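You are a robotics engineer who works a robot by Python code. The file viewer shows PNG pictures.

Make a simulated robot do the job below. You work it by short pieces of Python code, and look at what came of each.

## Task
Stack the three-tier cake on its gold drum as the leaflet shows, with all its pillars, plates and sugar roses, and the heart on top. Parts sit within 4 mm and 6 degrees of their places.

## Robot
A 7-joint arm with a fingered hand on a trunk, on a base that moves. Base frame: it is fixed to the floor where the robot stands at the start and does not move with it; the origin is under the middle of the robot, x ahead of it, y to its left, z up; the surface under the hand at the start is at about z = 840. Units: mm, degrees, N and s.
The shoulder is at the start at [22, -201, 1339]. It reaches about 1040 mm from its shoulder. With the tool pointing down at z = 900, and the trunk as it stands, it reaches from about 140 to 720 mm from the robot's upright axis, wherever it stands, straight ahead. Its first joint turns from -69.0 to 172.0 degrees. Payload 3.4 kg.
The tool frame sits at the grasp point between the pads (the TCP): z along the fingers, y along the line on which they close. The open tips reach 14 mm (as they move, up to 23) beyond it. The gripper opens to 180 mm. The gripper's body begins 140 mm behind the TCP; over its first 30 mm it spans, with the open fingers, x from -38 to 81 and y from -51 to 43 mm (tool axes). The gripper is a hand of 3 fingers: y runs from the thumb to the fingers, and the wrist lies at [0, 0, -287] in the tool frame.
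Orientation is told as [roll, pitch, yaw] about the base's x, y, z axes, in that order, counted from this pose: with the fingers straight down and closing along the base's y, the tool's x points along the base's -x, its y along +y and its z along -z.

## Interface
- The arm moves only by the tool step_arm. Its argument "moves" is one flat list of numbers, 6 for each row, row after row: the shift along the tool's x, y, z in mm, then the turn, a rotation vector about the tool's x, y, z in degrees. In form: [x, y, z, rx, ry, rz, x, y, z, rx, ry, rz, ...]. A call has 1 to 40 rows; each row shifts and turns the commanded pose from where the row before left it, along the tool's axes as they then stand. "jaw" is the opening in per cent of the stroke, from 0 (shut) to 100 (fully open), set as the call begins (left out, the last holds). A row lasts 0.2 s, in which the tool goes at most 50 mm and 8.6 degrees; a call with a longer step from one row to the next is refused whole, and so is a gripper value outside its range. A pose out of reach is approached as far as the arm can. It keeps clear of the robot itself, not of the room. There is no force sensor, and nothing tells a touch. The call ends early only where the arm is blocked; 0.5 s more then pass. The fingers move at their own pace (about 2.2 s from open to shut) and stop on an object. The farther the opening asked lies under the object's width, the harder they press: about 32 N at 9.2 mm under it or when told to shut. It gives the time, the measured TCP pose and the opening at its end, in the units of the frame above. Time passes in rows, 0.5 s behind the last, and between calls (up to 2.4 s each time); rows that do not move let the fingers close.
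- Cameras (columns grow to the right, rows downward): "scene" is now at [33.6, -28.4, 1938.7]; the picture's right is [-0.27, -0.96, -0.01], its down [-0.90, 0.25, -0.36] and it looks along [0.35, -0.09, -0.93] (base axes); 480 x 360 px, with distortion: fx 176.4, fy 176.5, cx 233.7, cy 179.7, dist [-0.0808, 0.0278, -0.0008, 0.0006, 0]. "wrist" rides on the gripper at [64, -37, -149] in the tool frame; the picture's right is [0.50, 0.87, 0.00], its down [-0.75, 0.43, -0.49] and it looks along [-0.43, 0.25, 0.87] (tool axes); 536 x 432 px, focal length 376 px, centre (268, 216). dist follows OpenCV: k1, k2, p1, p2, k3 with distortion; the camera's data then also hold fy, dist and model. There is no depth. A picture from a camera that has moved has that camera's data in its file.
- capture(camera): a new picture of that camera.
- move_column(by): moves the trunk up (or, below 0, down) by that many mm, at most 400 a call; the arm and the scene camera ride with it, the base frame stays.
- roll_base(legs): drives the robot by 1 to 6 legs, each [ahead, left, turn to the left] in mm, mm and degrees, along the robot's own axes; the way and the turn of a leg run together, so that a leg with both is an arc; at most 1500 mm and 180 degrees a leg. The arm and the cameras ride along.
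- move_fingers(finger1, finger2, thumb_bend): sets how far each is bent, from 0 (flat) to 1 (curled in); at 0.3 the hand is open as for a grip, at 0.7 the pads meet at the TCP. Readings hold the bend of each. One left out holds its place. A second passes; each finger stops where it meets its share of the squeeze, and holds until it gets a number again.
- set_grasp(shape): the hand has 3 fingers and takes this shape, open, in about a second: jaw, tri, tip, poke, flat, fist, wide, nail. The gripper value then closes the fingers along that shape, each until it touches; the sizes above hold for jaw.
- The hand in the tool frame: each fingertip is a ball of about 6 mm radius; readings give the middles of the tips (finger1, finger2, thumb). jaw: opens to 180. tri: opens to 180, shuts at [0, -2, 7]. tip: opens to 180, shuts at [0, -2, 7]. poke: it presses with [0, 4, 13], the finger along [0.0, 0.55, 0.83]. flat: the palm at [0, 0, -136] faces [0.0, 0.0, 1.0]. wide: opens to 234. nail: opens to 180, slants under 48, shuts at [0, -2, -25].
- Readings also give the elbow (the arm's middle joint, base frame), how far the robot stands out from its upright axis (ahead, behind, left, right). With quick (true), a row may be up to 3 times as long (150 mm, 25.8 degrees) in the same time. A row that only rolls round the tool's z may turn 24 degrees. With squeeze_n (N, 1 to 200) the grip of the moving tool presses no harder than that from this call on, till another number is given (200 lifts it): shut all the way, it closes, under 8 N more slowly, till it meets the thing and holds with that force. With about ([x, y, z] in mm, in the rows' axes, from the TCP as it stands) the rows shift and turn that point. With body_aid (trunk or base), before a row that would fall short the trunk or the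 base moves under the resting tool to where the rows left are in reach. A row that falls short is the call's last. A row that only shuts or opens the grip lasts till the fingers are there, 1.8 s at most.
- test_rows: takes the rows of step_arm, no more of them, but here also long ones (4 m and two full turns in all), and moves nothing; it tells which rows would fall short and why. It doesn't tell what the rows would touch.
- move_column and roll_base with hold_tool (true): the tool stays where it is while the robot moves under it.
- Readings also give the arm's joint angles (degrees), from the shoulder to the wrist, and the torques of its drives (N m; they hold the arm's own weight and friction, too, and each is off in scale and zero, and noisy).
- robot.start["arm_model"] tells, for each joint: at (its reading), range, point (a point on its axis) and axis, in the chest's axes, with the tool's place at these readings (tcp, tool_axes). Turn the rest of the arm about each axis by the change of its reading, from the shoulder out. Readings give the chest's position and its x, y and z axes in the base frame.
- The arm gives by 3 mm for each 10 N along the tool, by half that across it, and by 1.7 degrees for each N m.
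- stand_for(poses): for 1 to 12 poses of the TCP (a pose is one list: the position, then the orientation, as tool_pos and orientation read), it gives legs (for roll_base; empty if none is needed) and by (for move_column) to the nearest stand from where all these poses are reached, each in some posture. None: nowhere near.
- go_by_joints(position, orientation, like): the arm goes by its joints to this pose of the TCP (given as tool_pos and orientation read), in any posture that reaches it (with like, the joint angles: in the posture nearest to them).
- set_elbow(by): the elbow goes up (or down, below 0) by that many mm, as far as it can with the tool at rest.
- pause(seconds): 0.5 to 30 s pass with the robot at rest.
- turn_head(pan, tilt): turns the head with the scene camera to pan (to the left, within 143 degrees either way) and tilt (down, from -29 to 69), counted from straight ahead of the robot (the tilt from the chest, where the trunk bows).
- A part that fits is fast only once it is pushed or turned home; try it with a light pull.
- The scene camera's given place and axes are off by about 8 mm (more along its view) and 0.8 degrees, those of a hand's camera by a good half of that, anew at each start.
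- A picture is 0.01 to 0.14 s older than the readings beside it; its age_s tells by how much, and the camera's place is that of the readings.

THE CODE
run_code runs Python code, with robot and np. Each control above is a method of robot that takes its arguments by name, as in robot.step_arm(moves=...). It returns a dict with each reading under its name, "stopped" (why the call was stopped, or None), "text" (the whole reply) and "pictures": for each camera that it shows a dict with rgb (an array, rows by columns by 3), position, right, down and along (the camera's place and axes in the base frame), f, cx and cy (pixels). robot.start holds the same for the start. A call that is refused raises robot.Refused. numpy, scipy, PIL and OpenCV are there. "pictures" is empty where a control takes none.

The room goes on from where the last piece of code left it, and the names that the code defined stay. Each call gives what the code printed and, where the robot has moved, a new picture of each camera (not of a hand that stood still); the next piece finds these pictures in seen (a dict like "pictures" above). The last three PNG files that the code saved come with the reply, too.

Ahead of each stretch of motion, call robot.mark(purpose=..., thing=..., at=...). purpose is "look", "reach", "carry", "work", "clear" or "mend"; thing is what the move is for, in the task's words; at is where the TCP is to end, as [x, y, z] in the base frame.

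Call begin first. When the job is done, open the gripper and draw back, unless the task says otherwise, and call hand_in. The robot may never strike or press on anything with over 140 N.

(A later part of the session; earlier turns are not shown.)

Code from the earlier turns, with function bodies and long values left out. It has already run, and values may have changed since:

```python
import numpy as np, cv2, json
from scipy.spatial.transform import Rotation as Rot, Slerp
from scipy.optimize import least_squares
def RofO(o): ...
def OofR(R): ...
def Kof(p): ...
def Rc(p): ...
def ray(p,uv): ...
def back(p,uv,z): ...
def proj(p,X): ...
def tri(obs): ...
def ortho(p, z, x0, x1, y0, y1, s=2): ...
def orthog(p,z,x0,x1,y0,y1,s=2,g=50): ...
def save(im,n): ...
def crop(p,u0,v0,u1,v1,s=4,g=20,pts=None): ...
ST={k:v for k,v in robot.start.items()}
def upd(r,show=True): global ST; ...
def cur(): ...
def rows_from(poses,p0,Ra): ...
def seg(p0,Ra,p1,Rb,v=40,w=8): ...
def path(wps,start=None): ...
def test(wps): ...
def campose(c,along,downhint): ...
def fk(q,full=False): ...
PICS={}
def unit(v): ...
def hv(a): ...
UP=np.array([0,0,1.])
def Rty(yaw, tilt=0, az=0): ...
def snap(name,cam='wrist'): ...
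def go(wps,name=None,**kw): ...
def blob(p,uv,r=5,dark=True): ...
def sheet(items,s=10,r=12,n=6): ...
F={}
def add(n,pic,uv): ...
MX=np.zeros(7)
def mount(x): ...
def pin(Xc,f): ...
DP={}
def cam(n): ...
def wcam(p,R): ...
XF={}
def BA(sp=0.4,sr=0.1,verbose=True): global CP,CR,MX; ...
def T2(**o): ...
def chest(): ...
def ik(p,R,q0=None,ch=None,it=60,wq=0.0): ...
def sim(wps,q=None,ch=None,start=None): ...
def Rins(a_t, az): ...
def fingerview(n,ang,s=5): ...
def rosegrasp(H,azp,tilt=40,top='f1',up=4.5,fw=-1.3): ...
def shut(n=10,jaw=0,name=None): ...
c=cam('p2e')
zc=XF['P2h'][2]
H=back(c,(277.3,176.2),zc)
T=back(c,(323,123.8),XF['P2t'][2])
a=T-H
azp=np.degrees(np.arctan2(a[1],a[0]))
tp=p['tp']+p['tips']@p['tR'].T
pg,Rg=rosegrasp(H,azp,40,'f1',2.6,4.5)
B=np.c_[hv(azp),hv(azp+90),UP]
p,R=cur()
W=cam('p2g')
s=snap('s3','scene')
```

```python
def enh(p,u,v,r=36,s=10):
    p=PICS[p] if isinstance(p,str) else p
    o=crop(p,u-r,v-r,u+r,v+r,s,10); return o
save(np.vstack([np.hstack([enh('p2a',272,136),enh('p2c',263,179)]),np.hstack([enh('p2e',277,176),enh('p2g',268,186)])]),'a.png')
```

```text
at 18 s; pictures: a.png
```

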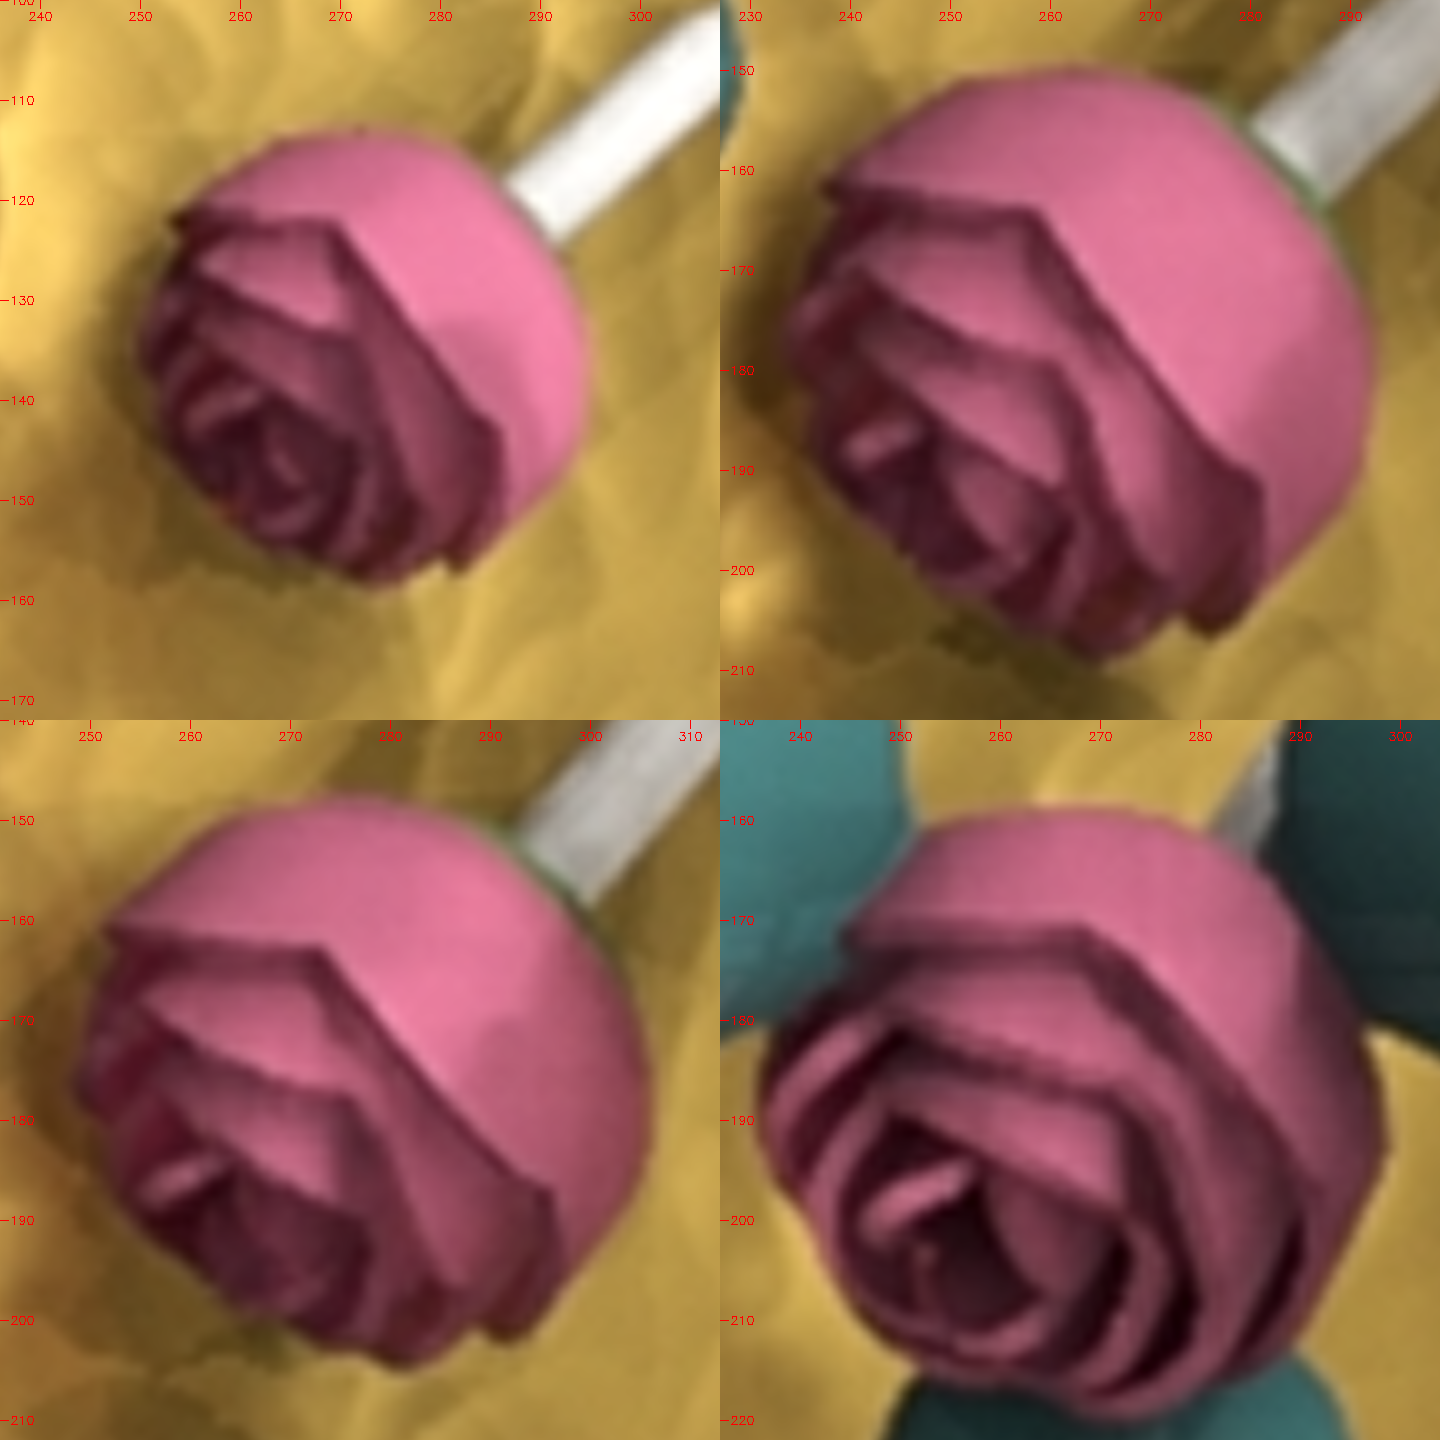

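```python
RF=dict(A=[(253.2,121.8),(237.2,161.5),(251.5,161.0),(244.2,171.5)],B=[(269.5,122.2),(258.5,163.8),(273.2,162.7),(268.8,170.7)],C=[(286,142.8),(281.2,190.8),(296.2,187.2),(290.8,198)],D=[(271,133.8),(260.8,179.5),(276.5,177.8),(271.8,187)],E=[(271.5,143.8),(262.2,193.5),(277.8,191.8),(272.8,200.2)],G=[(261.5,140),(246.8,186),(263.8,184),(257,195)],G2=[(255.3,142.5),(240,188.8),(255.5,187.5),(246.8,200.2)])
def pinkmask(p,uv,r=45,s=4):
    t=crop(p,uv[0]-r,uv[1]-r,uv[0]+r,uv[1]+r,s,0).astype(float)
    m=((t[...,2]-t[...,1]*0.85+0.12*t[...,0])/(t.sum(2)+20)>0.045)&(t[...,0]>t[...,1]*1.15)
    m=cv2.morphologyEx(m.astype(np.uint8),cv2.MORPH_OPEN,np.ones((3,3)))
    n,l=cv2.connectedComponents(m);k=np.argmax(np.bincount(l.ravel())[1:])+1
    pts=np.argwhere(l==k)[:,::-1]/s+np.array(uv)-r
    return pts
def planes(c,pts,n=24):
    # outward normals of planes through the camera that touch the outline
    v=ray(c,cv2.convexHull(pts.astype(np.float32))[:,0]);m=unit(v.mean(0));e1=unit(c['right']-m*(m@c['right']));e2=np.cross(m,e1);N=[]
    for t in np.arange(n)*2*np.pi/n:
        d=np.cos(t)*e1+np.sin(t)*e2;k=np.max((v@d)/(v@m));N.append(unit(d-k*m))
    return np.array(N)
Hs={'p2a':XF['P2h'],'p2c':XF['P2h'],'d1':XF['P2h'],'p2e':H};As={k:unit(XF['P2t']-XF['P2h']) for k in Hs};As['p2e']=unit(T-H)
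import matplotlib;matplotlib.use('Agg');import matplotlib.pyplot as plt
plt.figure(figsize=(10,5));SUP=[]
for n in Hs:
    c=cam(n);N=planes(c,pinkmask(c,proj(c,Hs[n]).round()),48);g=-(N@(Hs[n]-c['position']));ph=np.degrees(np.arccos(N@As[n]));plt.plot(ph,g,'.',label=n);SUP+=list(zip(ph,g))
plt.legend();plt.grid();plt.savefig('a.png')
for k,v in RF.items():
    X,e=tri([(cam('p2a'),np.array(v[0])),(cam('p2c'),np.array(v[1]))]);d=X-XF['P2h'];print(k,d@As['p2a'],np.linalg.norm(np.cross(d,As['p2a'])),np.linalg.norm(d),np.abs(e).max())
```

```text
Traceback (most recent call last):
  File "code24", line 17, in <module>
    import matplotlib;matplotlib.use('Agg');import matplotlib.pyplot as plt
    ^^^^^^^^^^^^^^^^^
ModuleNotFoundError: No module named 'matplotlib'
at 18 s; pictures: none, as the robot has not moved
```

```python
SUP=[]
for n in Hs:
    c=cam(n);N=planes(c,pinkmask(c,proj(c,Hs[n]).round()),48);g=-(N@(Hs[n]-c['position']));ph=np.degrees(np.arccos(N@As[n]));SUP+=list(zip(ph,g))
    print(n,[(b,round(g[(ph>=b)&(ph<b+15)].mean(),1)) for b in range(0,180,15) if ((ph>=b)&(ph<b+15)).any()])
for k,v in RF.items():
    X,e=tri([(cam('p2a'),np.array(v[0])),(cam('p2c'),np.array(v[1]))]);d=X-XF['P2h'];print(k,np.array([d@As['p2a'],np.linalg.norm(np.cross(d,As['p2a'])),np.linalg.norm(d),np.abs(e).max()]))
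```

```text
p2a [(30, np.float64(12.9)), (45, np.float64(13.1)), (60, np.float64(13.3)), (75, np.float64(13.2)), (90, np.float64(13.0)), (105, np.float64(12.7)), (120, np.float64(12.7)), (135, np.float64(12.3)), (150, np.float64(12.0))]
p2c [(30, np.float64(12.5)), (45, np.float64(12.9)), (60, np.float64(13.1)), (75, np.float64(13.2)), (90, np.float64(13.3)), (105, np.float64(13.2)), (120, np.float64(13.2)), (135, np.float64(12.7)), (150, np.float64(12.2))]
d1 [(0, np.float64(9.0)), (15, np.float64(10.4)), (30, np.float64(11.6)), (45, np.float64(12.4)), (60, np.float64(12.8)), (75, np.float64(13.0)), (90, np.float64(13.3)), (105, np.float64(13.2)), (120, np.float64(12.6)), (135, np.float64(12.1)), (150, np.float64(11.4)), (165, np.float64(11.2))]
p2e [(30, np.float64(12.5)), (45, np.float64(12.9)), (60, np.float64(13.1)), (75, np.float64(13.2)), (90, np.float64(13.4)), (105, np.float64(13.1)), (120, np.float64(13.0)), (135, np.float64(12.4)), (150, np.float64(11.9))]
A [-4.6 13.5 14.3  0.2]
B [-2.4 12.9 13.1  0.2]
C [-3.1 13.8 14.1  0.1]
D [-6.5 10.9 12.7  0. ]
E [-10.8  12.   16.2   0.3]
G [-9.9  5.  11.1  0.9]
G2 [-11.6   3.9  12.3   0.3]
at 18 s; pictures: none, as the robot has not moved
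```

```python
def gsup(ph): return np.interp(ph,[0,8,22,37,52,67,90,112,127,142,157,180],[9.5,10,11.2,12.4,12.9,13.1,13.25,13.05,12.8,12.4,11.8,11.2])
def tcam(n): return cam(dict(tp=np.zeros(3),tR=np.eye(3),rgb=PICS[n]['rgb']))
a0=As['p2a'];e1=unit(np.cross(a0,UP));RB=np.c_[e1,np.cross(a0,e1),a0];H0=XF['P2h']
keys=list(RF);L0=np.array([(tri([(cam('p2a'),np.array(v[0])),(cam('p2c'),np.array(v[1]))])[0]-H0)@RB for v in RF.values()])
UVs=np.array([RF[k] for k in keys]);cg=tcam('p2g');Ng=planes(cg,pinkmask(cg,(268,189)),36)
ce=cam('p2e');Ne=planes(ce,pinkmask(ce,(277,176)),36)
edge=ray(cg,[(281.3,159.8),(286.8,152.6)]);Np=unit(np.cross(edge[0],edge[1]));Np*=np.sign(Np@-cg['right'])
Rg0=PICS['p2g']['tR'].T@RB;Re0=Rot.from_rotvec([0,0,np.radians(4.4)]).as_matrix()@RB
def res(x,raw=False):
    L=x[12:].reshape(-1,3);Hg=x[:3];Rr=Rot.from_rotvec(x[3:6]).as_matrix()@Rg0;He=x[6:9];Re=Rot.from_rotvec(x[9:12]).as_matrix()@Re0
    e=[proj(cam('p2a'),H0+L@RB.T)-UVs[:,0],proj(cam('p2c'),H0+L@RB.T)-UVs[:,1],proj(ce,He+L@Re.T)-UVs[:,2],proj(cg,Hg+L@Rr.T)-UVs[:,3]]
    sg=Ng@(Hg-cg['position'])+gsup(np.degrees(np.arccos(Ng@Rr[:,2])));se=Ne@(He-ce['position'])+gsup(np.degrees(np.arccos(Ne@Re[:,2])))
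    pe=np.array([Np@(Hg+s*Rr[:,2]-cg['position'])+2.5 for s in(20,28)])
    rr=np.linalg.norm(L,axis=1)-[13.3,13.1,13.4,12.7,12.5,11,11.7]
    if raw: return Hg,Rr,e,sg,pe
    return np.r_[np.ravel(e)/0.5,sg/0.4,se/0.4,pe/0.3,rr/0.6,(proj(ce,He+38.3*Re[:,2])-[323,123.8])/0.5,(He[2]-H0[2])/0.5,(Re[2,2]-RB[2,2])/0.02]
s=least_squares(res,np.r_[0,0,0,0,0,0,H,0,0,0,L0.ravel()],loss='soft_l1');Hg,Rr,e,sg,pe=res(s.x,True)
tips=PICS['p2g']['tips'];ag=Rr[:,2];tip_t=Hg+38.3*ag
print('head',Hg,'axis',ag.round(3).tolist(),'angle to z',np.degrees(np.arccos(ag[2])),'tip',tip_t,np.abs(e).max((1,2)),sg.std(),pe)
print('tips to centre',np.linalg.norm(tips-Hg,axis=1),'to axis',np.linalg.norm(np.cross(tips-Hg,ag),axis=1),'axial',(tips-Hg)@ag)
Cv=np.linalg.inv(s.jac.T@s.jac);J=np.c_[np.eye(3),-38.3*np.array([[0,-ag[2],ag[1]],[ag[2],0,-ag[0]],[-ag[1],ag[0],0]])];print('tip sd',np.sqrt(np.diag(J@Cv[:6,:6]@J.T)).round(2).tolist())
RL_=s.x[12:].reshape(-1,3)
save(crop(cg,210,110,340,240,8,20,proj(cg,np.vstack([Hg+RL_@Rr.T]+[Hg+k*ag for k in(0,15,20,25,30,38.3)]))),'a.png')
```

```text
head [-1.6 -0.9  0.2] axis [0.451, 0.257, 0.855] angle to z 31.27143778189089 tip [15.7  8.9 32.9] [0.6 1.1 1.  1.4] 0.3939338137694205 [-0.4 -0.4]
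tips to centre [16.4 19.2 17.1] to axis [ 9.7 19.1 16.9] axial [13.3  1.6  2.5]
tip sd [0.93, 0.52, 1.07]
at 18 s; pictures: a.png
```

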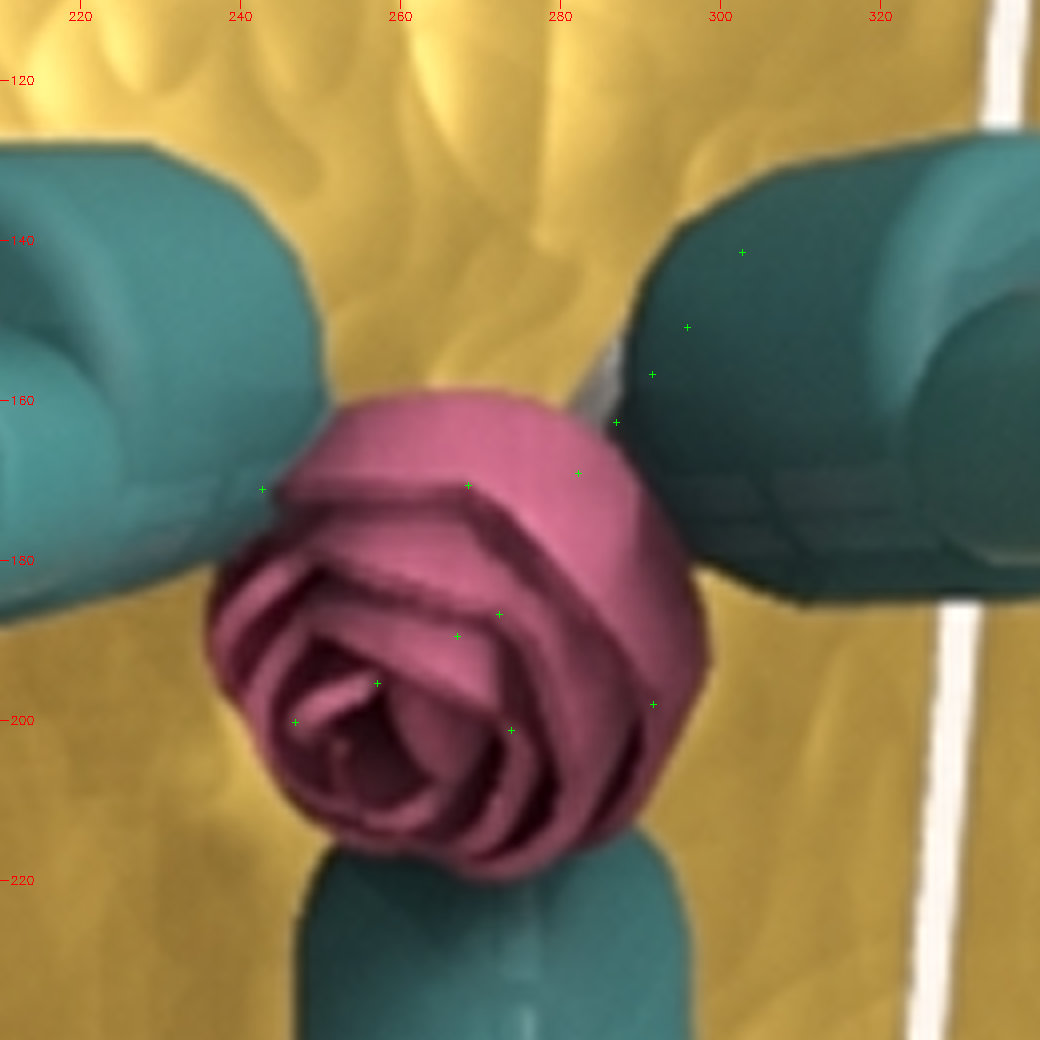

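```python
def onfinger(n,uv,ang,off):
    c=tcam(n);v=ray(c,uv)[0];e=hv(ang);nn=hv(ang+90);nn*=np.sign(nn@c['position']);X=c['position']+v*((off-nn@c['position'])/(nn@v));return np.array([X@e,X[2]])
print('f1 r13.4 PIP',onfinger('p2g',(489,181),30,9),'DIP',onfinger('p2g',(369,145),30,7),'th r16.6 PIP',onfinger('p2g',(42,172),-90,9))
print('f1 r29 DIP',onfinger('p2e',(405,128),30,7))
print('r35 DIP',onfinger('p2a',(424,119.5),30,7),'th PIP r29',onfinger('p2e',(12,160),-90,9))
for n,uvw,uvs in [('blue top',(167,248.5),(293.8,146.5)),('yel top',(131.5,289),(290.5,136)),('wp0',(372,364.5),(244.8,153.5)),('wp3',(274.7,302),(272.3,151.5))]:
    pass
c=cam('w0')
for n,uv,z in [('wp0',(372,364.5),950),('wp1',(342,345.3),950),('wp2',(309.6,324.6),950),('wp3',(274.7,302),950),('pl3',(244.2,340.7),967.5),('wp0 foot',(358,314),845),('wp3 foot',(273,256),845),('pl3 foot',(248,280.5),845),('heart stem',(286,215.5),881),('blue',(167,248.5),960),('yel',(131.5,289),960),('blue foot',(180,188),840),('blue foot',(203.5,204),840)]:
    print(n,back(c,uv,z))
```

```text
f1 r13.4 PIP [ 56.3 -72.1] DIP [ 41.2 -22.9] th r16.6 PIP [ 59.7 -72.4]
f1 r29 DIP [ 53.4 -23.9]
r35 DIP [ 59.4 -24.8] th PIP r29 [ 65.3 -72.9]
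wp0 [ 546.1 -261.   950. ]
wp1 [ 536.3 -319.4  950. ]
wp2 [ 526.5 -377.9  950. ]
wp3 [ 516.3 -436.5  950. ]
pl3 [ 577.6 -445.   967.5]
wp0 foot [ 550.7 -254.6  845. ]
wp3 foot [ 521.4 -434.6  845. ]
pl3 foot [ 581.  -444.2  845. ]
heart stem [ 436.1 -466.4  881. ]
blue [ 501.9 -583.8  960. ]
yel [ 576.8 -597.3  960. ]
blue foot [ 491.4 -599.5  840. ]
blue foot [ 497.5 -561.4  840. ]
at 18 s; pictures: none, as the robot has not moved
```

```python
TA=-9.7;EX=hv(TA);EY=hv(TA+90);ZT=839.5
def handpts(rs):
    rs=np.broadcast_to(rs,3);P=[];nm=[]
    for r,ang,n in zip(rs,(30,150,-90),('f1','f2','th')):
        e=hv(ang);t=hv(ang+90)
        tip=r*e+7.3*UP;dip=np.interp(r,[6,35,96],[35,59.5,93])*e+np.interp(r,[6,35,96],[-22,-25,-32])*UP;pip=np.interp(r,[6,29,96],[53,65.3,80])*e+np.interp(r,[6,29,96],[-71,-73,-80])*UP;b=28*e-135*UP;d=unit(dip-tip)
        P.append([*tip,6]);nm.append(n+'ball')
        for s,l in((7,3),(14,4.5),(21,4.5)):
            for k in(-1,1):P.append([*(tip+s*d+k*l*t),7]);nm.append(n+'pad')
        for a,b_,m,rad,w in((tip+26*d,dip,3,7.5,'dip'),(dip,pip,7,8.5,'mid'),(pip,b,7,10,'prox')):
            for s in np.linspace(0,1,m):P.append([*(a+(b_-a)*s),rad]);nm.append(n+w)
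    for a in range(0,360,30):
        for z in(-146,-165,-185):P.append([*(38*hv(a)+z*UP),10]);nm.append('body')
    for z in(-220,-255,-290):P.append([0,0,z,60]);nm.append('wrist')
    P.append([62,-36,-160,26]);nm.append('cam')
    return np.array(P),nm
def box(c,h,yaw=TA,R=None):
    R=Rot.from_euler('z',yaw,degrees=True).as_matrix() if R is None else R;c=np.array(c,float);h=np.array(h,float)
    def f(X): q=np.abs((X-c)@R)-h;return np.linalg.norm(np.maximum(q,0),axis=1)+np.minimum(q.max(1),0)
    return f
def caps(a,b,r):
    a=np.array(a,float);b=np.array(b,float)
    def f(X): t=np.clip((X-a)@(b-a)/max((b-a)@(b-a),1e-9),0,1);return np.linalg.norm(X-a-t[:,None]*(b-a),axis=1)-r
    return f
def vcyl(c,z0,z1,r):
    def f(X): q=np.c_[np.linalg.norm(X[:,:2]-np.array(c[:2]),axis=1)-r,np.abs(X[:,2]-(z0+z1)/2)-(z1-z0)/2];return np.linalg.norm(np.maximum(q,0),axis=1)+np.minimum(q.max(1),0)
    return f
def sheetbox(a,b,lean=31,L=297):
    a=np.array(a,float);b=np.array(b,float);u=unit(b-a);f=unit(np.cross(UP,u));f*=np.sign(f[0]);w=f*np.sin(np.radians(lean))+UP*np.cos(np.radians(lean))
    return box((a+b)/2+w*L/2,[np.linalg.norm(b-a)/2,L/2,2],R=np.c_[u,w,np.cross(u,w)])
DC=(XF['lFR']+XF['lBL'])/2;print(DC)
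ENV={'table':box(EX*700+UP*(ZT-20),[316,1200,20]),'drum':box([*DC[:2],ZT+6],[114,114,6])}
hF0=XF['hF0']*[1,1,0]
ENV['block']=box(hF0+30*EX-112*EY+UP*861,[54,136,18.5]);ENV['rackbase']=box(hF0+94*EX-112*EY+UP*841.5,[126,147,2])
for i in range(4):
    ENV['L%d'%i]=vcyl(XF['pl0']-60*i*EY,ZT,967.5,8);ENV['S%d'%i]=vcyl(XF['pl0']-60*i*EY-60*EX,ZT,947,8)
ENV['heart']=box([436,-466,905],[4,26,28])
ENV['blue']=box([512,-584,900],[20,20,60]);ENV['yellow']=box([585,-597,900],[20,20,60])
ENV['leaf']=sheetbox([716,-115.6,842],[645,-531,842]);ENV['leaf2']=sheetbox([645,-634,842],[574,-1050,842])
ENV['wall']=box(EX*990+UP*1200,[50,2000,1200])
def clear(poses,rs,skip=(),show=4,extra=None):
    P,nm=handpts(rs)
    if extra is not None: P=np.vstack([P,extra]);nm=nm+['held']*len(extra)
    X=np.vstack([p+P[:,:3]@R.T for p,R in poses]);rad=np.tile(P[:,3],len(poses));o=[]
    for k,f in ENV.items():
        if k in skip: continue
        d=f(X)-rad;i=d.argmin();o.append((round(float(d[i]),1),k,nm[i%len(P)],int(i//len(P))))
    o.sort()
    if show: print('  clear',o[:show],'of',len(poses))
    return o
def fine(wps,start=None): return path([(w[0],w[1],8,3) for w in wps],start)
Ri=Rins(ag,10);hole=XF['hF1'];pi_=hole+28*UP-Ri@tip_t;p,R=cur()
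Rm=Slerp([0,1],Rot.from_matrix([R,Ri]))(0.45).as_matrix()
wps=[(np.array([470,-170,975.]),Rm,30,8),(pi_+25*UP,Ri,30,8),(pi_,Ri,15,8)]
print(pi_,OofR(Ri));clear(fine(wps),17);sim(wps)
```

```text
[536.7 -58.4 850.8]
[ 403.6 -294.7  945. ] [-16.7 -26.8  43.6]
  clear [(44.4, 'block', 'f1ball', 58), (45.3, 'drum', 'thpad', 0), (57.3, 'table', 'thpad', 0), (74.2, 'S0', 'f2prox', 6)] of 59
  sim [ 470. -170.  975.] [ 58.  72. -86. 143.  39. -60.  36.] err 0.0 elbow [ 151.3 -554.4 1261.6]
  sim [ 403.6 -294.7  970. ] [  92.   94. -132.  144.   24.  -55.  -53.] err 67.8 elbow [  21.2 -583.9 1318. ]
  sim [ 403.6 -294.7  945. ] [  69.   91. -114.  144.   17.  -52.  -48.] err 48.8 elbow [  39.  -583.7 1319.4]
at 18 s; pictures: none, as the robot has not moved
```

```python
for azi in(-90,-60,-30,40,60,90,120,150,180):
    Ri=Rins(ag,azi);pi_=hole+28*UP-Ri@tip_t
    print(azi,OofR(Ri),'turn',np.degrees(Rot.from_matrix(R.T@Ri).magnitude()).round())
    sim([(pi_+25*UP,Ri),(pi_-40*UP,Ri)])
```

```text
-90 [-16.7 -26.8 -56.4] turn 89.0
  sim [ 405.3 -292.7  970. ] [  76.   52.  -98.  135.   66. -114.   54.] err 0.0 elbow [ 274.2 -483.5 1268.6]
  sim [ 405.3 -292.7  905. ] [  64.   51.  -96.  129.   56. -112.   52.] err 0.0 elbow [ 263.6 -475.9 1218.8]
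-60 [-16.7 -26.8 -26.4] turn 108.0
  sim [ 404.5 -292.9  970. ] [  56.   59.  -86.  144.   40. -115.   22.] err 6.0 elbow [ 211.7 -510.7 1211.8]
  sim [ 404.5 -292.9  905. ] [  42.   56.  -81.  138.   28. -112.   17.] err 0.0 elbow [ 187.  -500.  1161.5]
-30 [-16.7 -26.8   3.6] turn 130.0
  sim [ 403.8 -293.5  970. ] [  -4.    8.  -13.  144.  -16. -114.  -84.] err 12.3 elbow [  25.4 -247.7  955.7]
  sim [ 403.8 -293.5  905. ] [ -12.   22.  -19.  139.  -10. -102.  -66.] err 0.1 elbow [ -23.2 -332.4  979.6]
40 [-16.7 -26.8  73.6] turn 174.0
  sim [ 404.  -295.5  970. ] [  19.  -10.   34.  141.   14. -115.  172.] err 191.1 elbow [ 172.6 -148.   986.1]
  sim [ 404.  -295.5  905. ] [  11.  -14.   36.  133.   16. -115.  172.] err 125.0 elbow [ 117.1 -126.5  971. ]
60 [-16.7 -26.8  93.6] turn 158.0
  sim [ 404.4 -295.8  970. ] [   8.   10.   27.  137.   50. -115.  172.] err 168.3 elbow [ 101.7 -281.2  969.7]
  sim [ 404.4 -295.8  905. ] [   4.    5.   27.  129.   42. -115.  172.] err 124.2 elbow [  74.5 -245.6  958.8]
90 [-16.7 -26.8 123.6] turn 134.0
  sim [ 405.2 -296.1  970. ] [ 129.   82. -147.  122.  114.  -55.  172.] err 16.6 elbow [  94.5 -577.2 1362.3]
  sim [ 405.2 -296.1  905. ] [ 117.   76. -147.  118.  115.  -44.  170.] err 2.3 elbow [ 131.7 -568.1 1364.1]
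120 [-16.7 -26.8 153.6] turn 111.0
  sim [ 406.1 -295.9  970. ] [ 46.  72. -52. 112. 108. -88. 155.] err 0.0 elbow [ 138.9 -557.1 1254.8]
  sim [ 406.1 -295.9  905. ] [ 42.  69. -55. 108. 103. -83. 151.] err 0.0 elbow [ 143.2 -549.4 1231.3]
150 [ -16.7  -26.8 -176.4] turn 92.0
  sim [ 406.7 -295.3  970. ] [  57.   62.  -61.  105.  105. -103.  134.] err 0.0 elbow [ 202.6 -525.5 1238.8]
  sim [ 406.7 -295.3  905. ] [ 51.  60. -62. 102.  99. -99. 130.] err 0.0 elbow [ 203.2 -516.  1212.8]
180 [ -16.7  -26.8 -146.4] turn 77.0
  sim [ 407.  -294.4  970. ] [  65.   55.  -72.  105.  100. -111.  113.] err 0.0 elbow [ 249.6 -497.1 1245.3]
  sim [ 407.  -294.4  905. ] [  58.   53.  -71.  101.   93. -108.  110.] err 0.0 elbow [ 246.6 -485.9 1209.7]
at 18 s; pictures: none, as the robot has not moved
```

```python
Ri=Rins(ag,150);pi_=hole+30*UP-Ri@tip_t;p,R=cur()
Rm=Slerp([0,1],Rot.from_matrix([R,Ri]))(0.45).as_matrix()
wps=[(np.array([455,-170,965.]),Rm,30,7),(pi_+12*UP,Ri,30,7),(pi_,Ri,8,7)]
o=clear(fine(wps+[(pi_-45*UP,Ri)]),[13.4,18.8,16.6]);sim(wps)
if o[1][0]>10:
    go(wps,'p2h');W=cam('p2h');print(ST['fingertips'])
    save(crop(W,0,0,536,432,3,20,proj(W,np.array([XF[k] for k in('hF0','hF1','hB0','hB1')]+[W['tp']+W['tR']@tip_t]))),'a.png')
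```

```text
clear [(3.3, 'block', 'f1ball', 40), (39.3, 'rackbase', 'f1ball', 40), (41.1, 'S2', 'f1prox', 40), (43.2, 'S1', 'f1prox', 40)] of 41
  sim [ 455. -170.  965.] [ 50.  60. -63. 134.  67. -85. 125.] err 0.0 elbow [ 200.7 -516.3 1209.8]
  sim [ 406.7 -295.3  959. ] [  56.   62.  -61.  105.  104. -103.  133.] err 0.0 elbow [ 202.4 -524.1 1233.9]
  sim [ 406.7 -295.3  947. ] [  55.   61.  -61.  104.  103. -102.  132.] err 0.0 elbow [ 202.4 -522.5 1229.2]
t 21.4 pos [407.1, -295.1, 947.4] ori [-16.8, -26.9, -176.0] open 22.4 stop None 
  q [54.0, 60.5, -59.6, 105.3, 102.7, -102.7, 133.8] bend [0.67, 0.65, 0.65]
  err [0.4 0.2 0.4] [0.1 0.1 0.3]
[[11.5, 6.8, 6.5], [-15.3, 8.2, 6.9], [0.1, -16.6, 6.9]]
at 21 s; pictures: scene, wrist, a.png
```

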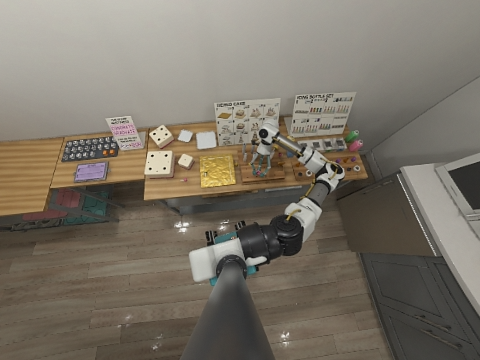

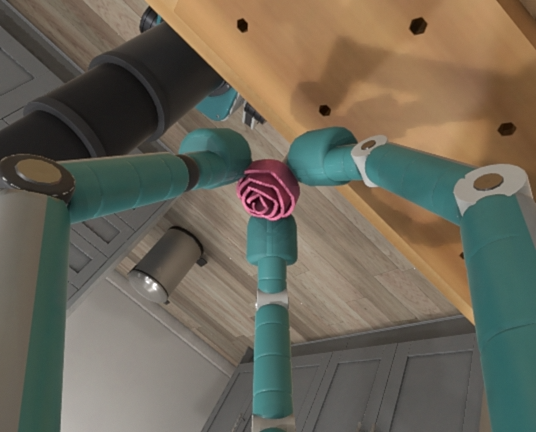

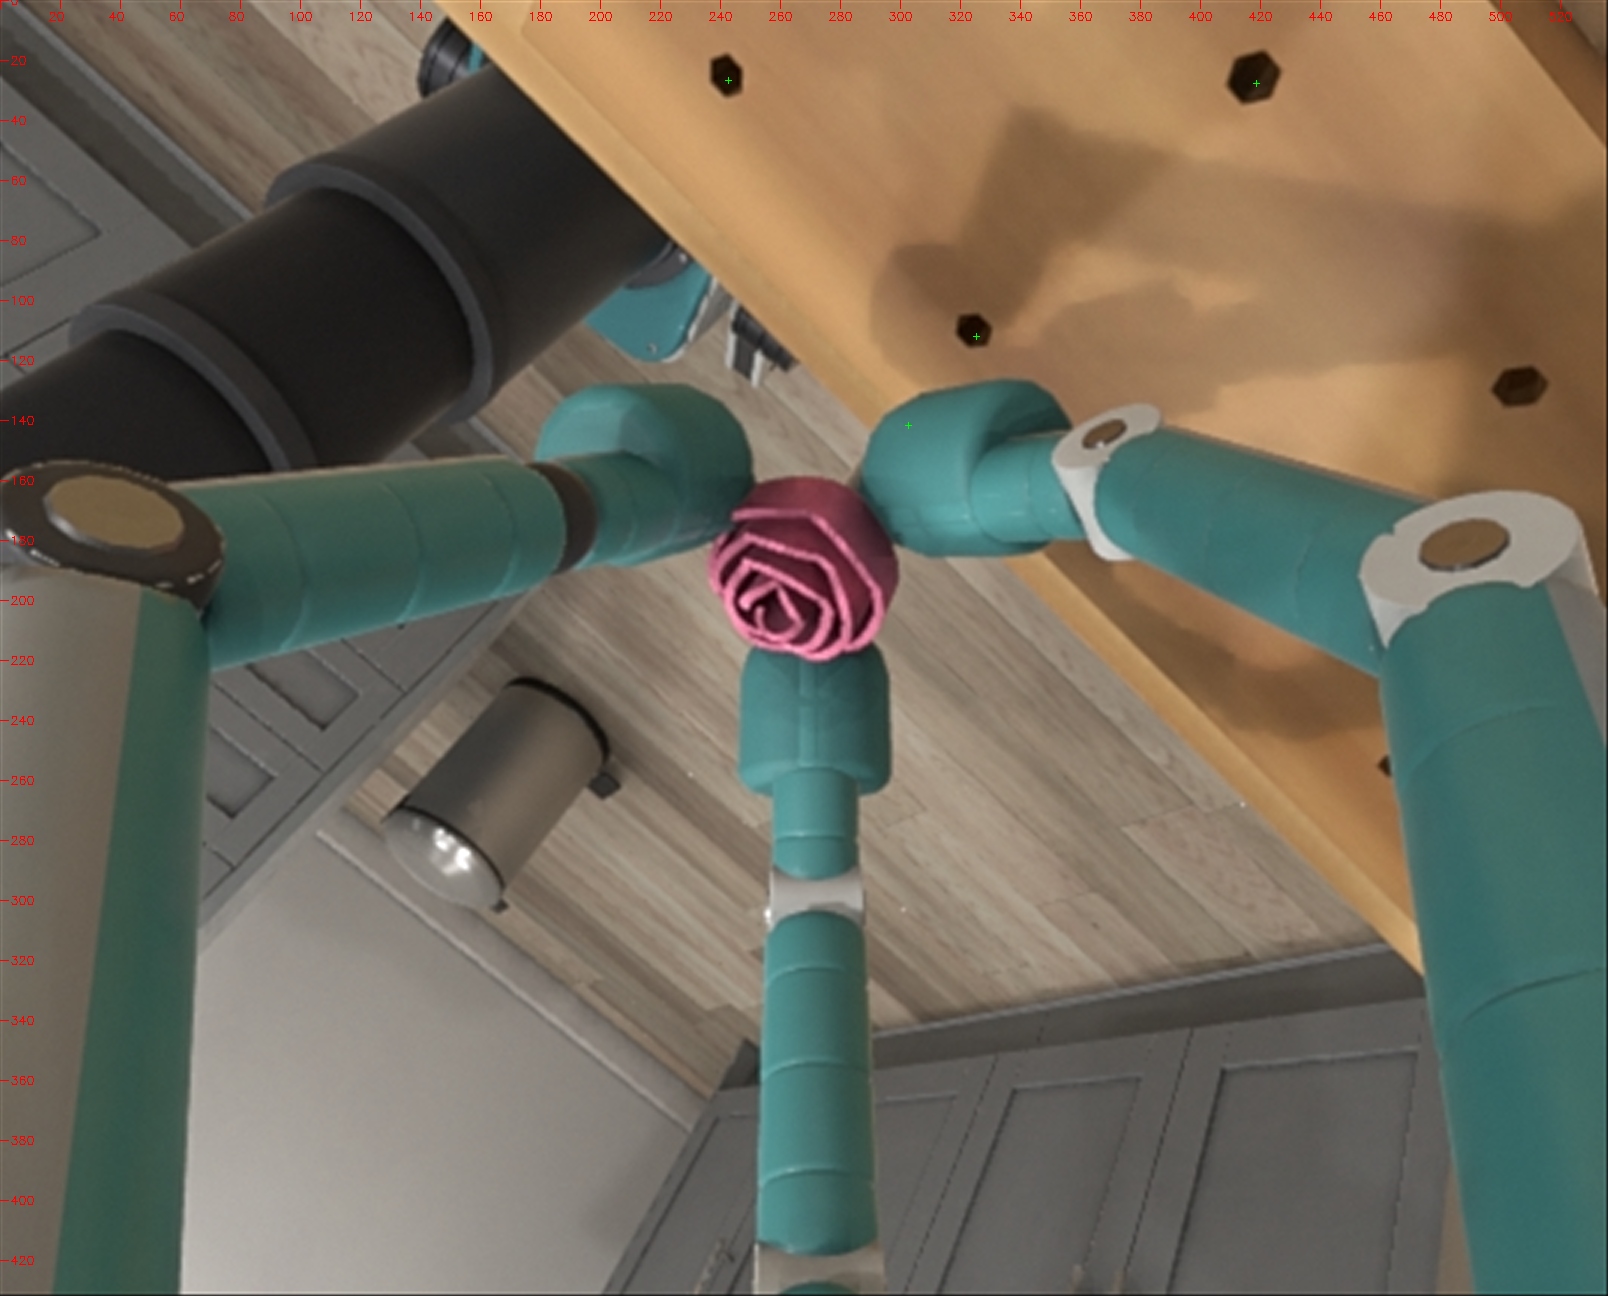

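```python
for k,uv in dict(hF0=(242.3,25),hB0=(418,25.7),hF1=(324.6,110.3),hB1=(506.5,128.8)).items(): add(k,'p2h',blob(PICS['p2h'],uv,11))
BA(0.7,0.15)
W=cam('p2h');print(W['tp'],W['tp']+W['tR']@tip_t-XF['hF1'],(W['tR']@ag).round(3).tolist())
save(np.hstack([enh('p2g',268,186),enh('p2h',268,186)]),'a.png')
save(orthog(W,XF['hF1'][2],395,490,-315,-225,12),'b.png')
```

```text
mount [-0.95, 0.68, -0.27, -6.45, -0.01, 11.64, -0.15] sd [0.21, 0.18, 0.17, 0.88, 0.9, 1.34, 0.28] rms 7.8 tips [[-0.4, 3.1], [0.0, 0.6]]
  d1 [0.02, -0.09, -0.15, -0.47, 0.71, -0.2]
  leaf [0.01, 0.14, 0.11, -0.61, -0.17, -0.23]
  p2a [0.01, -0.11, -0.05, 1.3, -0.11, 0.66]
  p2c [-0.06, 0.02, 0.16, 1.69, -0.92, 2.4]
  p2h [-0.06, 0.22, 2.74, -2.57, 5.84, -14.25]
  w0 [-0.5, 0.11, -0.27, 0.2, -1.28, 0.02]
  hF0 [ 418.3 -234.1  879.7] 1.2
  hB0 [ 474.7 -290.8  905.5] 54.8
  hF1 [ 408.1 -287.6  874.6] 8.9
  hB1 [ 466.6 -338.3  898.3] 37.9
  lFR [ 437.1 -131.9  851.8] 0.3
  lBR [ 611.1 -161.7  853.2] 0.2
  lBL [639.9  12.3 852.5] 0.2
  leafBL [ 717.  -117.1  846.3] 0.4
  pl0 [ 609.6 -268.7  968.2] 0.6
  pl1 [ 601.2 -326.7  966.1] 0.2
  P2h [525.4 -85.9 864.2] 0.3
  P2t [559.1 -68.7 863.2] 0.2
  dFR [ 408.8 -150.8  853.6] 0.4
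  dBR [ 633.1 -191.2  851.6] 0.1
[ 404.5 -289.3  933.1] [-5.2 -0.8 21. ] [-0.005, 0.0, -1.0]
at 21 s; pictures: a.png, b.png
```

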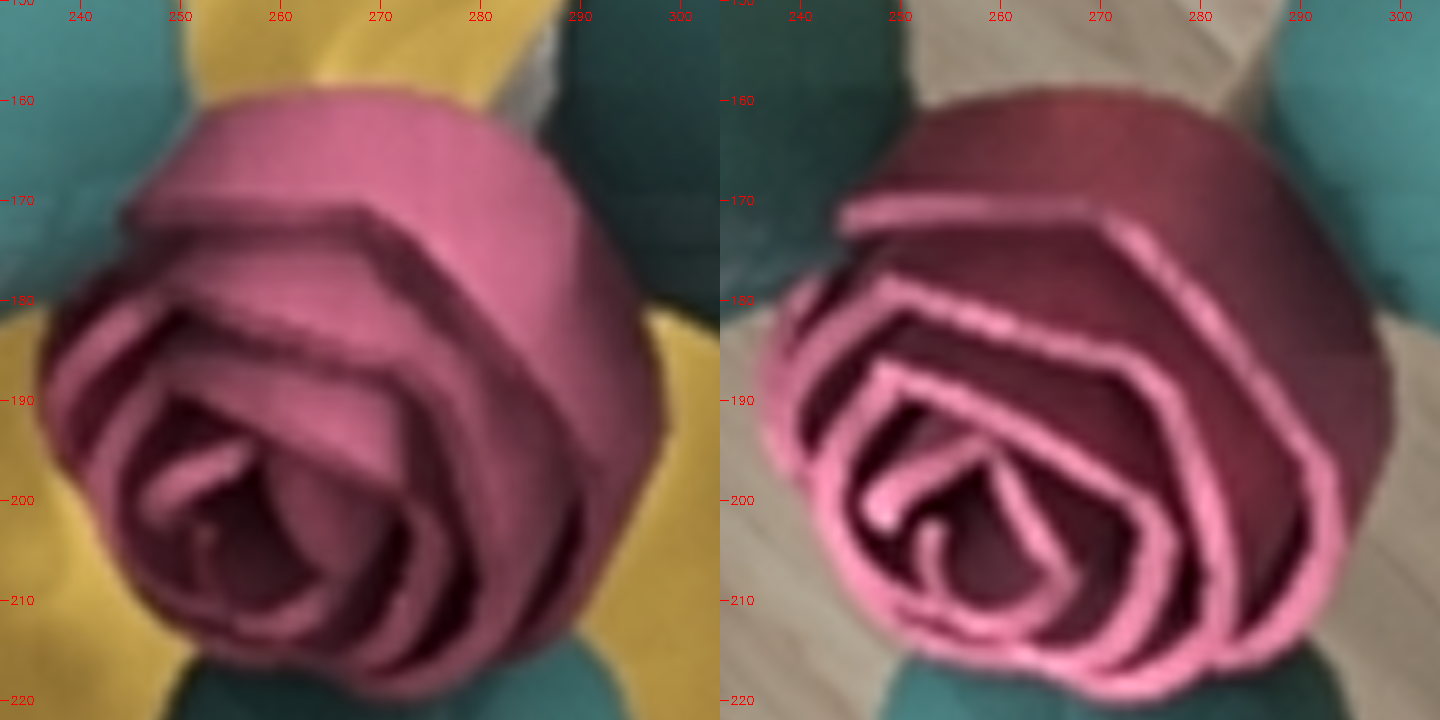

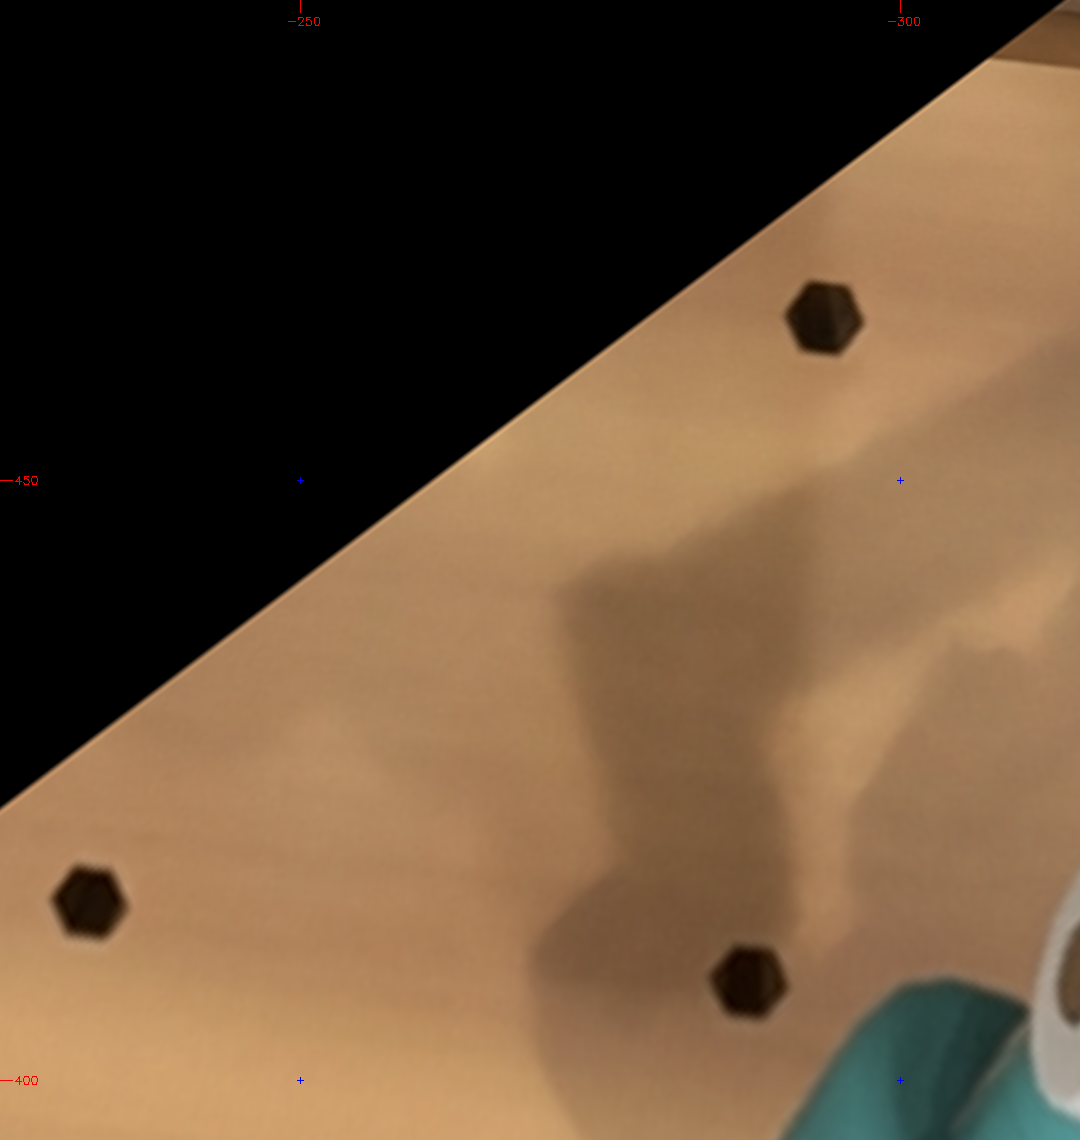

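```python
del F['hB0']['p2h'];add('hB1','p2h',blob(PICS['p2h'],(418,25.7),11));add('hB2','p2h',blob(PICS['p2h'],(506.5,128.8),11))
DP.clear();MX[:]=[-0.19,0.12,-0.24,-5.87,1.85,6.84,-0.15]
BA(0.7,0.15)
W=cam('p2h');print(W['tp'],W['tp']+W['tR']@tip_t-XF['hF1'],(W['tR']@ag).round(3).tolist())
print(tcam('p2h')['position']-cg['position'],proj(tcam('p2h'),[Hg,tip_t]),proj(cg,[Hg,tip_t]))
```

```text
mount [-0.16, 0.21, -0.19, -5.98, 1.56, 6.43, -0.02] sd [0.14, 0.14, 0.12, 0.66, 0.69, 0.8, 0.25] rms 0.14 tips [[-0.1, 1.3], [-0.3, -0.8]]
  d1 [0.03, 0.06, 0.01, -0.57, -0.38, -0.39]
  leaf [0.06, 0.04, 0.09, 0.07, 0.14, 0.15]
  p2a [0.04, -0.01, -0.09, 0.35, 0.17, -0.8]
  p2c [-0.03, 0.04, 0.12, 0.74, 0.26, 0.36]
  p2h [-0.01, 0.01, 0.02, -0.14, -0.28, 0.42]
  w0 [0.05, -0.03, -0.03, -0.42, 0.07, 0.18]
  hF0 [ 415.7 -234.5  879.2] 0.1
  hB0 [ 475.  -244.7  879.3] 0.1
  hF1 [ 405.5 -293.6  879.3] 0.2
  hB1 [ 464.7 -303.9  879.4] 0.1
  hB2 [ 454.5 -362.9  879.5] 0.2
  lFR [ 434.  -131.1  852.3] 0.5
  lBR [ 609.2 -160.2  852.3] 0.2
  lBL [639.2  14.8 850.6] 0.1
  leafBL [ 715.8 -115.2  844. ] 0.4
  pl0 [ 608.2 -267.4  967.6] 0.3
  pl1 [ 598.6 -326.2  967. ] 0.0
  P2h [523.3 -84.6 864.2] 0.2
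  P2t [557.3 -67.  863.2] 0.3
  dFR [ 405.6 -150.9  852.6] 0.3
  dBR [ 631.1 -189.5  850.5] 0.1
[ 407.  -295.4  947.8] [-0.  -0.9 31. ] [-0.002, 0.001, -1.0]
[-0.1 -0.3 -0.4] [[267.3 189.4]
 [302.8 141.5]] [[267.1 189.5]
 [302.8 141.5]]
at 21 s; pictures: none, as the robot has not moved
```

```python
def gorel(wps,start,name=None,**kw):
    # way points in the frame refined by the picture `start`
    c=cam(start) if isinstance(start,str) else None;s0=(c['tp'],c['tR']) if c else start
    ps=path(wps,s0);rows=rows_from(ps,*s0)
    for i in range(0,len(rows),240):
        r=robot.step_arm(moves=rows[i:i+240],**kw); upd(r)
        if r['stopped']: break
    p,R=cur(); print('  err',p-ps[-1][0],Rot.from_matrix(R@ps[-1][1].T).as_rotvec(degrees=True))
    if name: snap(name)
    return r
def autoblob(n,keys,r=10):
    c=cam(n)
    for k in keys:
        uv=proj(c,XF[k])
        if r+2<uv[0]<534-r and r+2<uv[1]<430-r:
            b=blob(PICS[n],uv,r)
            if np.linalg.norm(b-uv)<6: add(k,n,b)
hole=XF['hF1'];Rw=W['tR']
gorel([(hole+3*UP-Rw@tip_t,Rw,10,5)],'p2h','p2i')
W=cam('p2i');save(crop(W,0,0,536,300,3,20,proj(W,np.array([XF[k] for k in('hF0','hF1','hB0','hB1','hB2')]+[W['tp']+W['tR']@tip_t]))),'a.png')
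```

```text
t 22.5 pos [408.1, -294.1, 919.8] ori [-16.9, -26.9, -176.0] open 23.8 stop None 
  q [51.9, 59.5, -60.7, 103.6, 100.2, -100.5, 132.0] bend [0.67, 0.65, 0.65]
  err [ 1.1  0.4 -0. ] [ 0.1 -0.  -0.1]
at 22 s; pictures: scene, wrist, a.png
```

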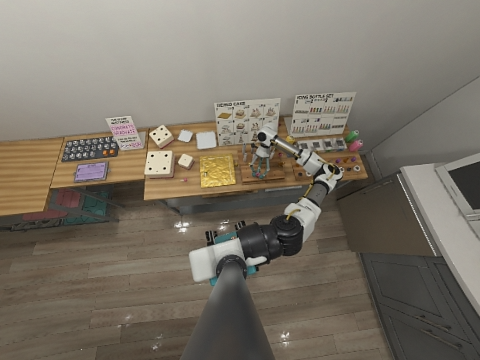

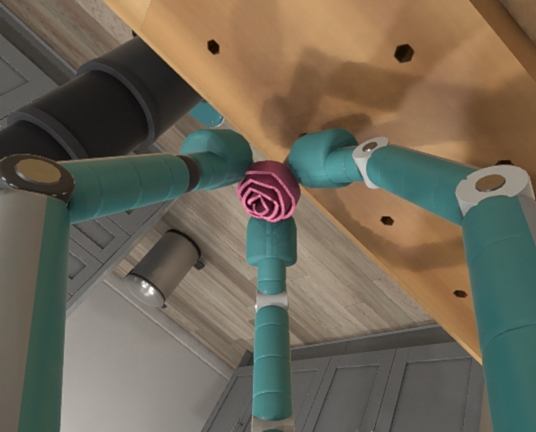

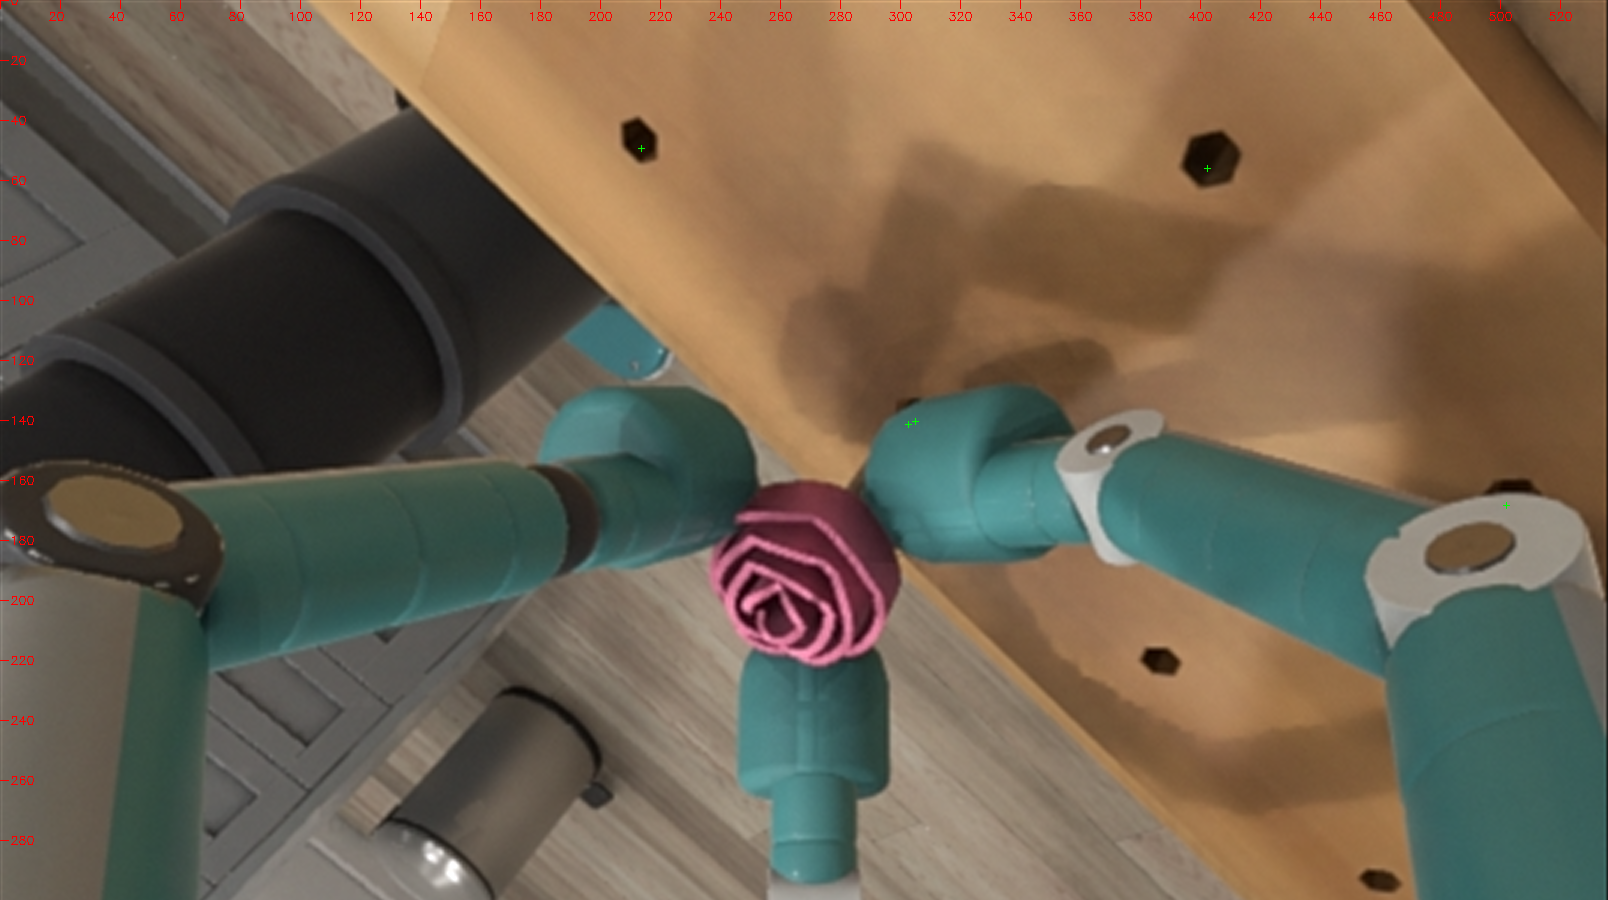

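```python
autoblob('p2i',['hF0','hB1'],11);add('hF2','p2i',blob(PICS['p2i'],(386.8,220.4),9));add('hF3','p2i',blob(PICS['p2i'],(460,293.3),9))
BA(0.7,0.15)
W=cam('p2i');print(W['tp'],W['tp']+W['tR']@tip_t-XF['hF1'],(W['tR']@ag).round(3).tolist(),PICS['p2i']['tips'],ST['joint torques'])
save(np.hstack([crop(PICS['p2h'],225,115,375,235,5,20),crop(PICS['p2i'],225,115,375,235,5,20,proj(W,[XF['hF1'],W['tp']+W['tR']@tip_t]))]),'a.png')
p=PICS['p2i'];print(p['tR'].T@(p['position']-p['tp']),p['age_s'])
```

```text
mount [-0.14, 0.23, -0.18, -6.17, 1.64, 6.66, -0.01] sd [0.14, 0.14, 0.12, 0.63, 0.68, 0.77, 0.25] rms 0.13 tips [[-0.1, 1.4], [-0.4, -0.9]]
  d1 [0.04, 0.06, 0.01, -0.55, -0.37, -0.4]
  leaf [0.04, 0.04, 0.08, 0.0, 0.11, 0.09]
  p2a [0.05, -0.01, -0.09, 0.41, 0.26, -0.84]
  p2c [-0.02, 0.05, 0.12, 0.79, 0.35, 0.39]
  p2h [0.02, -0.01, 0.02, 0.35, -0.07, 0.48]
  p2i [-0.03, -0.0, 0.05, -0.57, -0.4, 0.0]
  w0 [0.06, -0.03, -0.05, -0.4, 0.12, 0.18]
  hF0 [ 416.  -234.3  879.1] 0.2
  hB0 [ 475.2 -244.6  879.1] 0.0
  hF1 [ 405.7 -293.4  879.1] 0.2
  hB1 [ 464.9 -303.8  879.1] 0.1
  hF2 [ 395.5 -352.6  879.2] 0.0
  hB2 [ 454.7 -362.8  879.2] 0.1
  hF3 [ 385.2 -411.6  879.3] 0.2
  lFR [ 434.3 -131.   852.3] 0.5
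  lBR [ 609.4 -160.2  852.2] 0.2
  lBL [639.5  14.8 850.4] 0.0
  leafBL [ 716.  -115.2  843.9] 0.3
  pl0 [ 608.3 -267.4  967.4] 0.3
  pl1 [ 598.7 -326.2  966.8] 0.0
  P2h [523.5 -84.6 864.2] 0.2
  P2t [557.5 -67.  863.1] 0.2
  dFR [ 405.9 -150.8  852.4] 0.3
  dBR [ 631.2 -189.5  850.4] 0.1
[ 407.5 -294.5  919.8] [ 0.3 -0.1  3.2] [-0.001, 0.002, -1.0] [[ 11.2   7.6   7.4]
 [-15.7   9.2   5.6]
 [  0.5 -16.5   6.6]] [15.63, 8.89, 9.98, 2.88, -0.39, -0.08, -0.05]
[  62.4  -37.1 -149. ] 0.032
at 22 s; pictures: a.png
```

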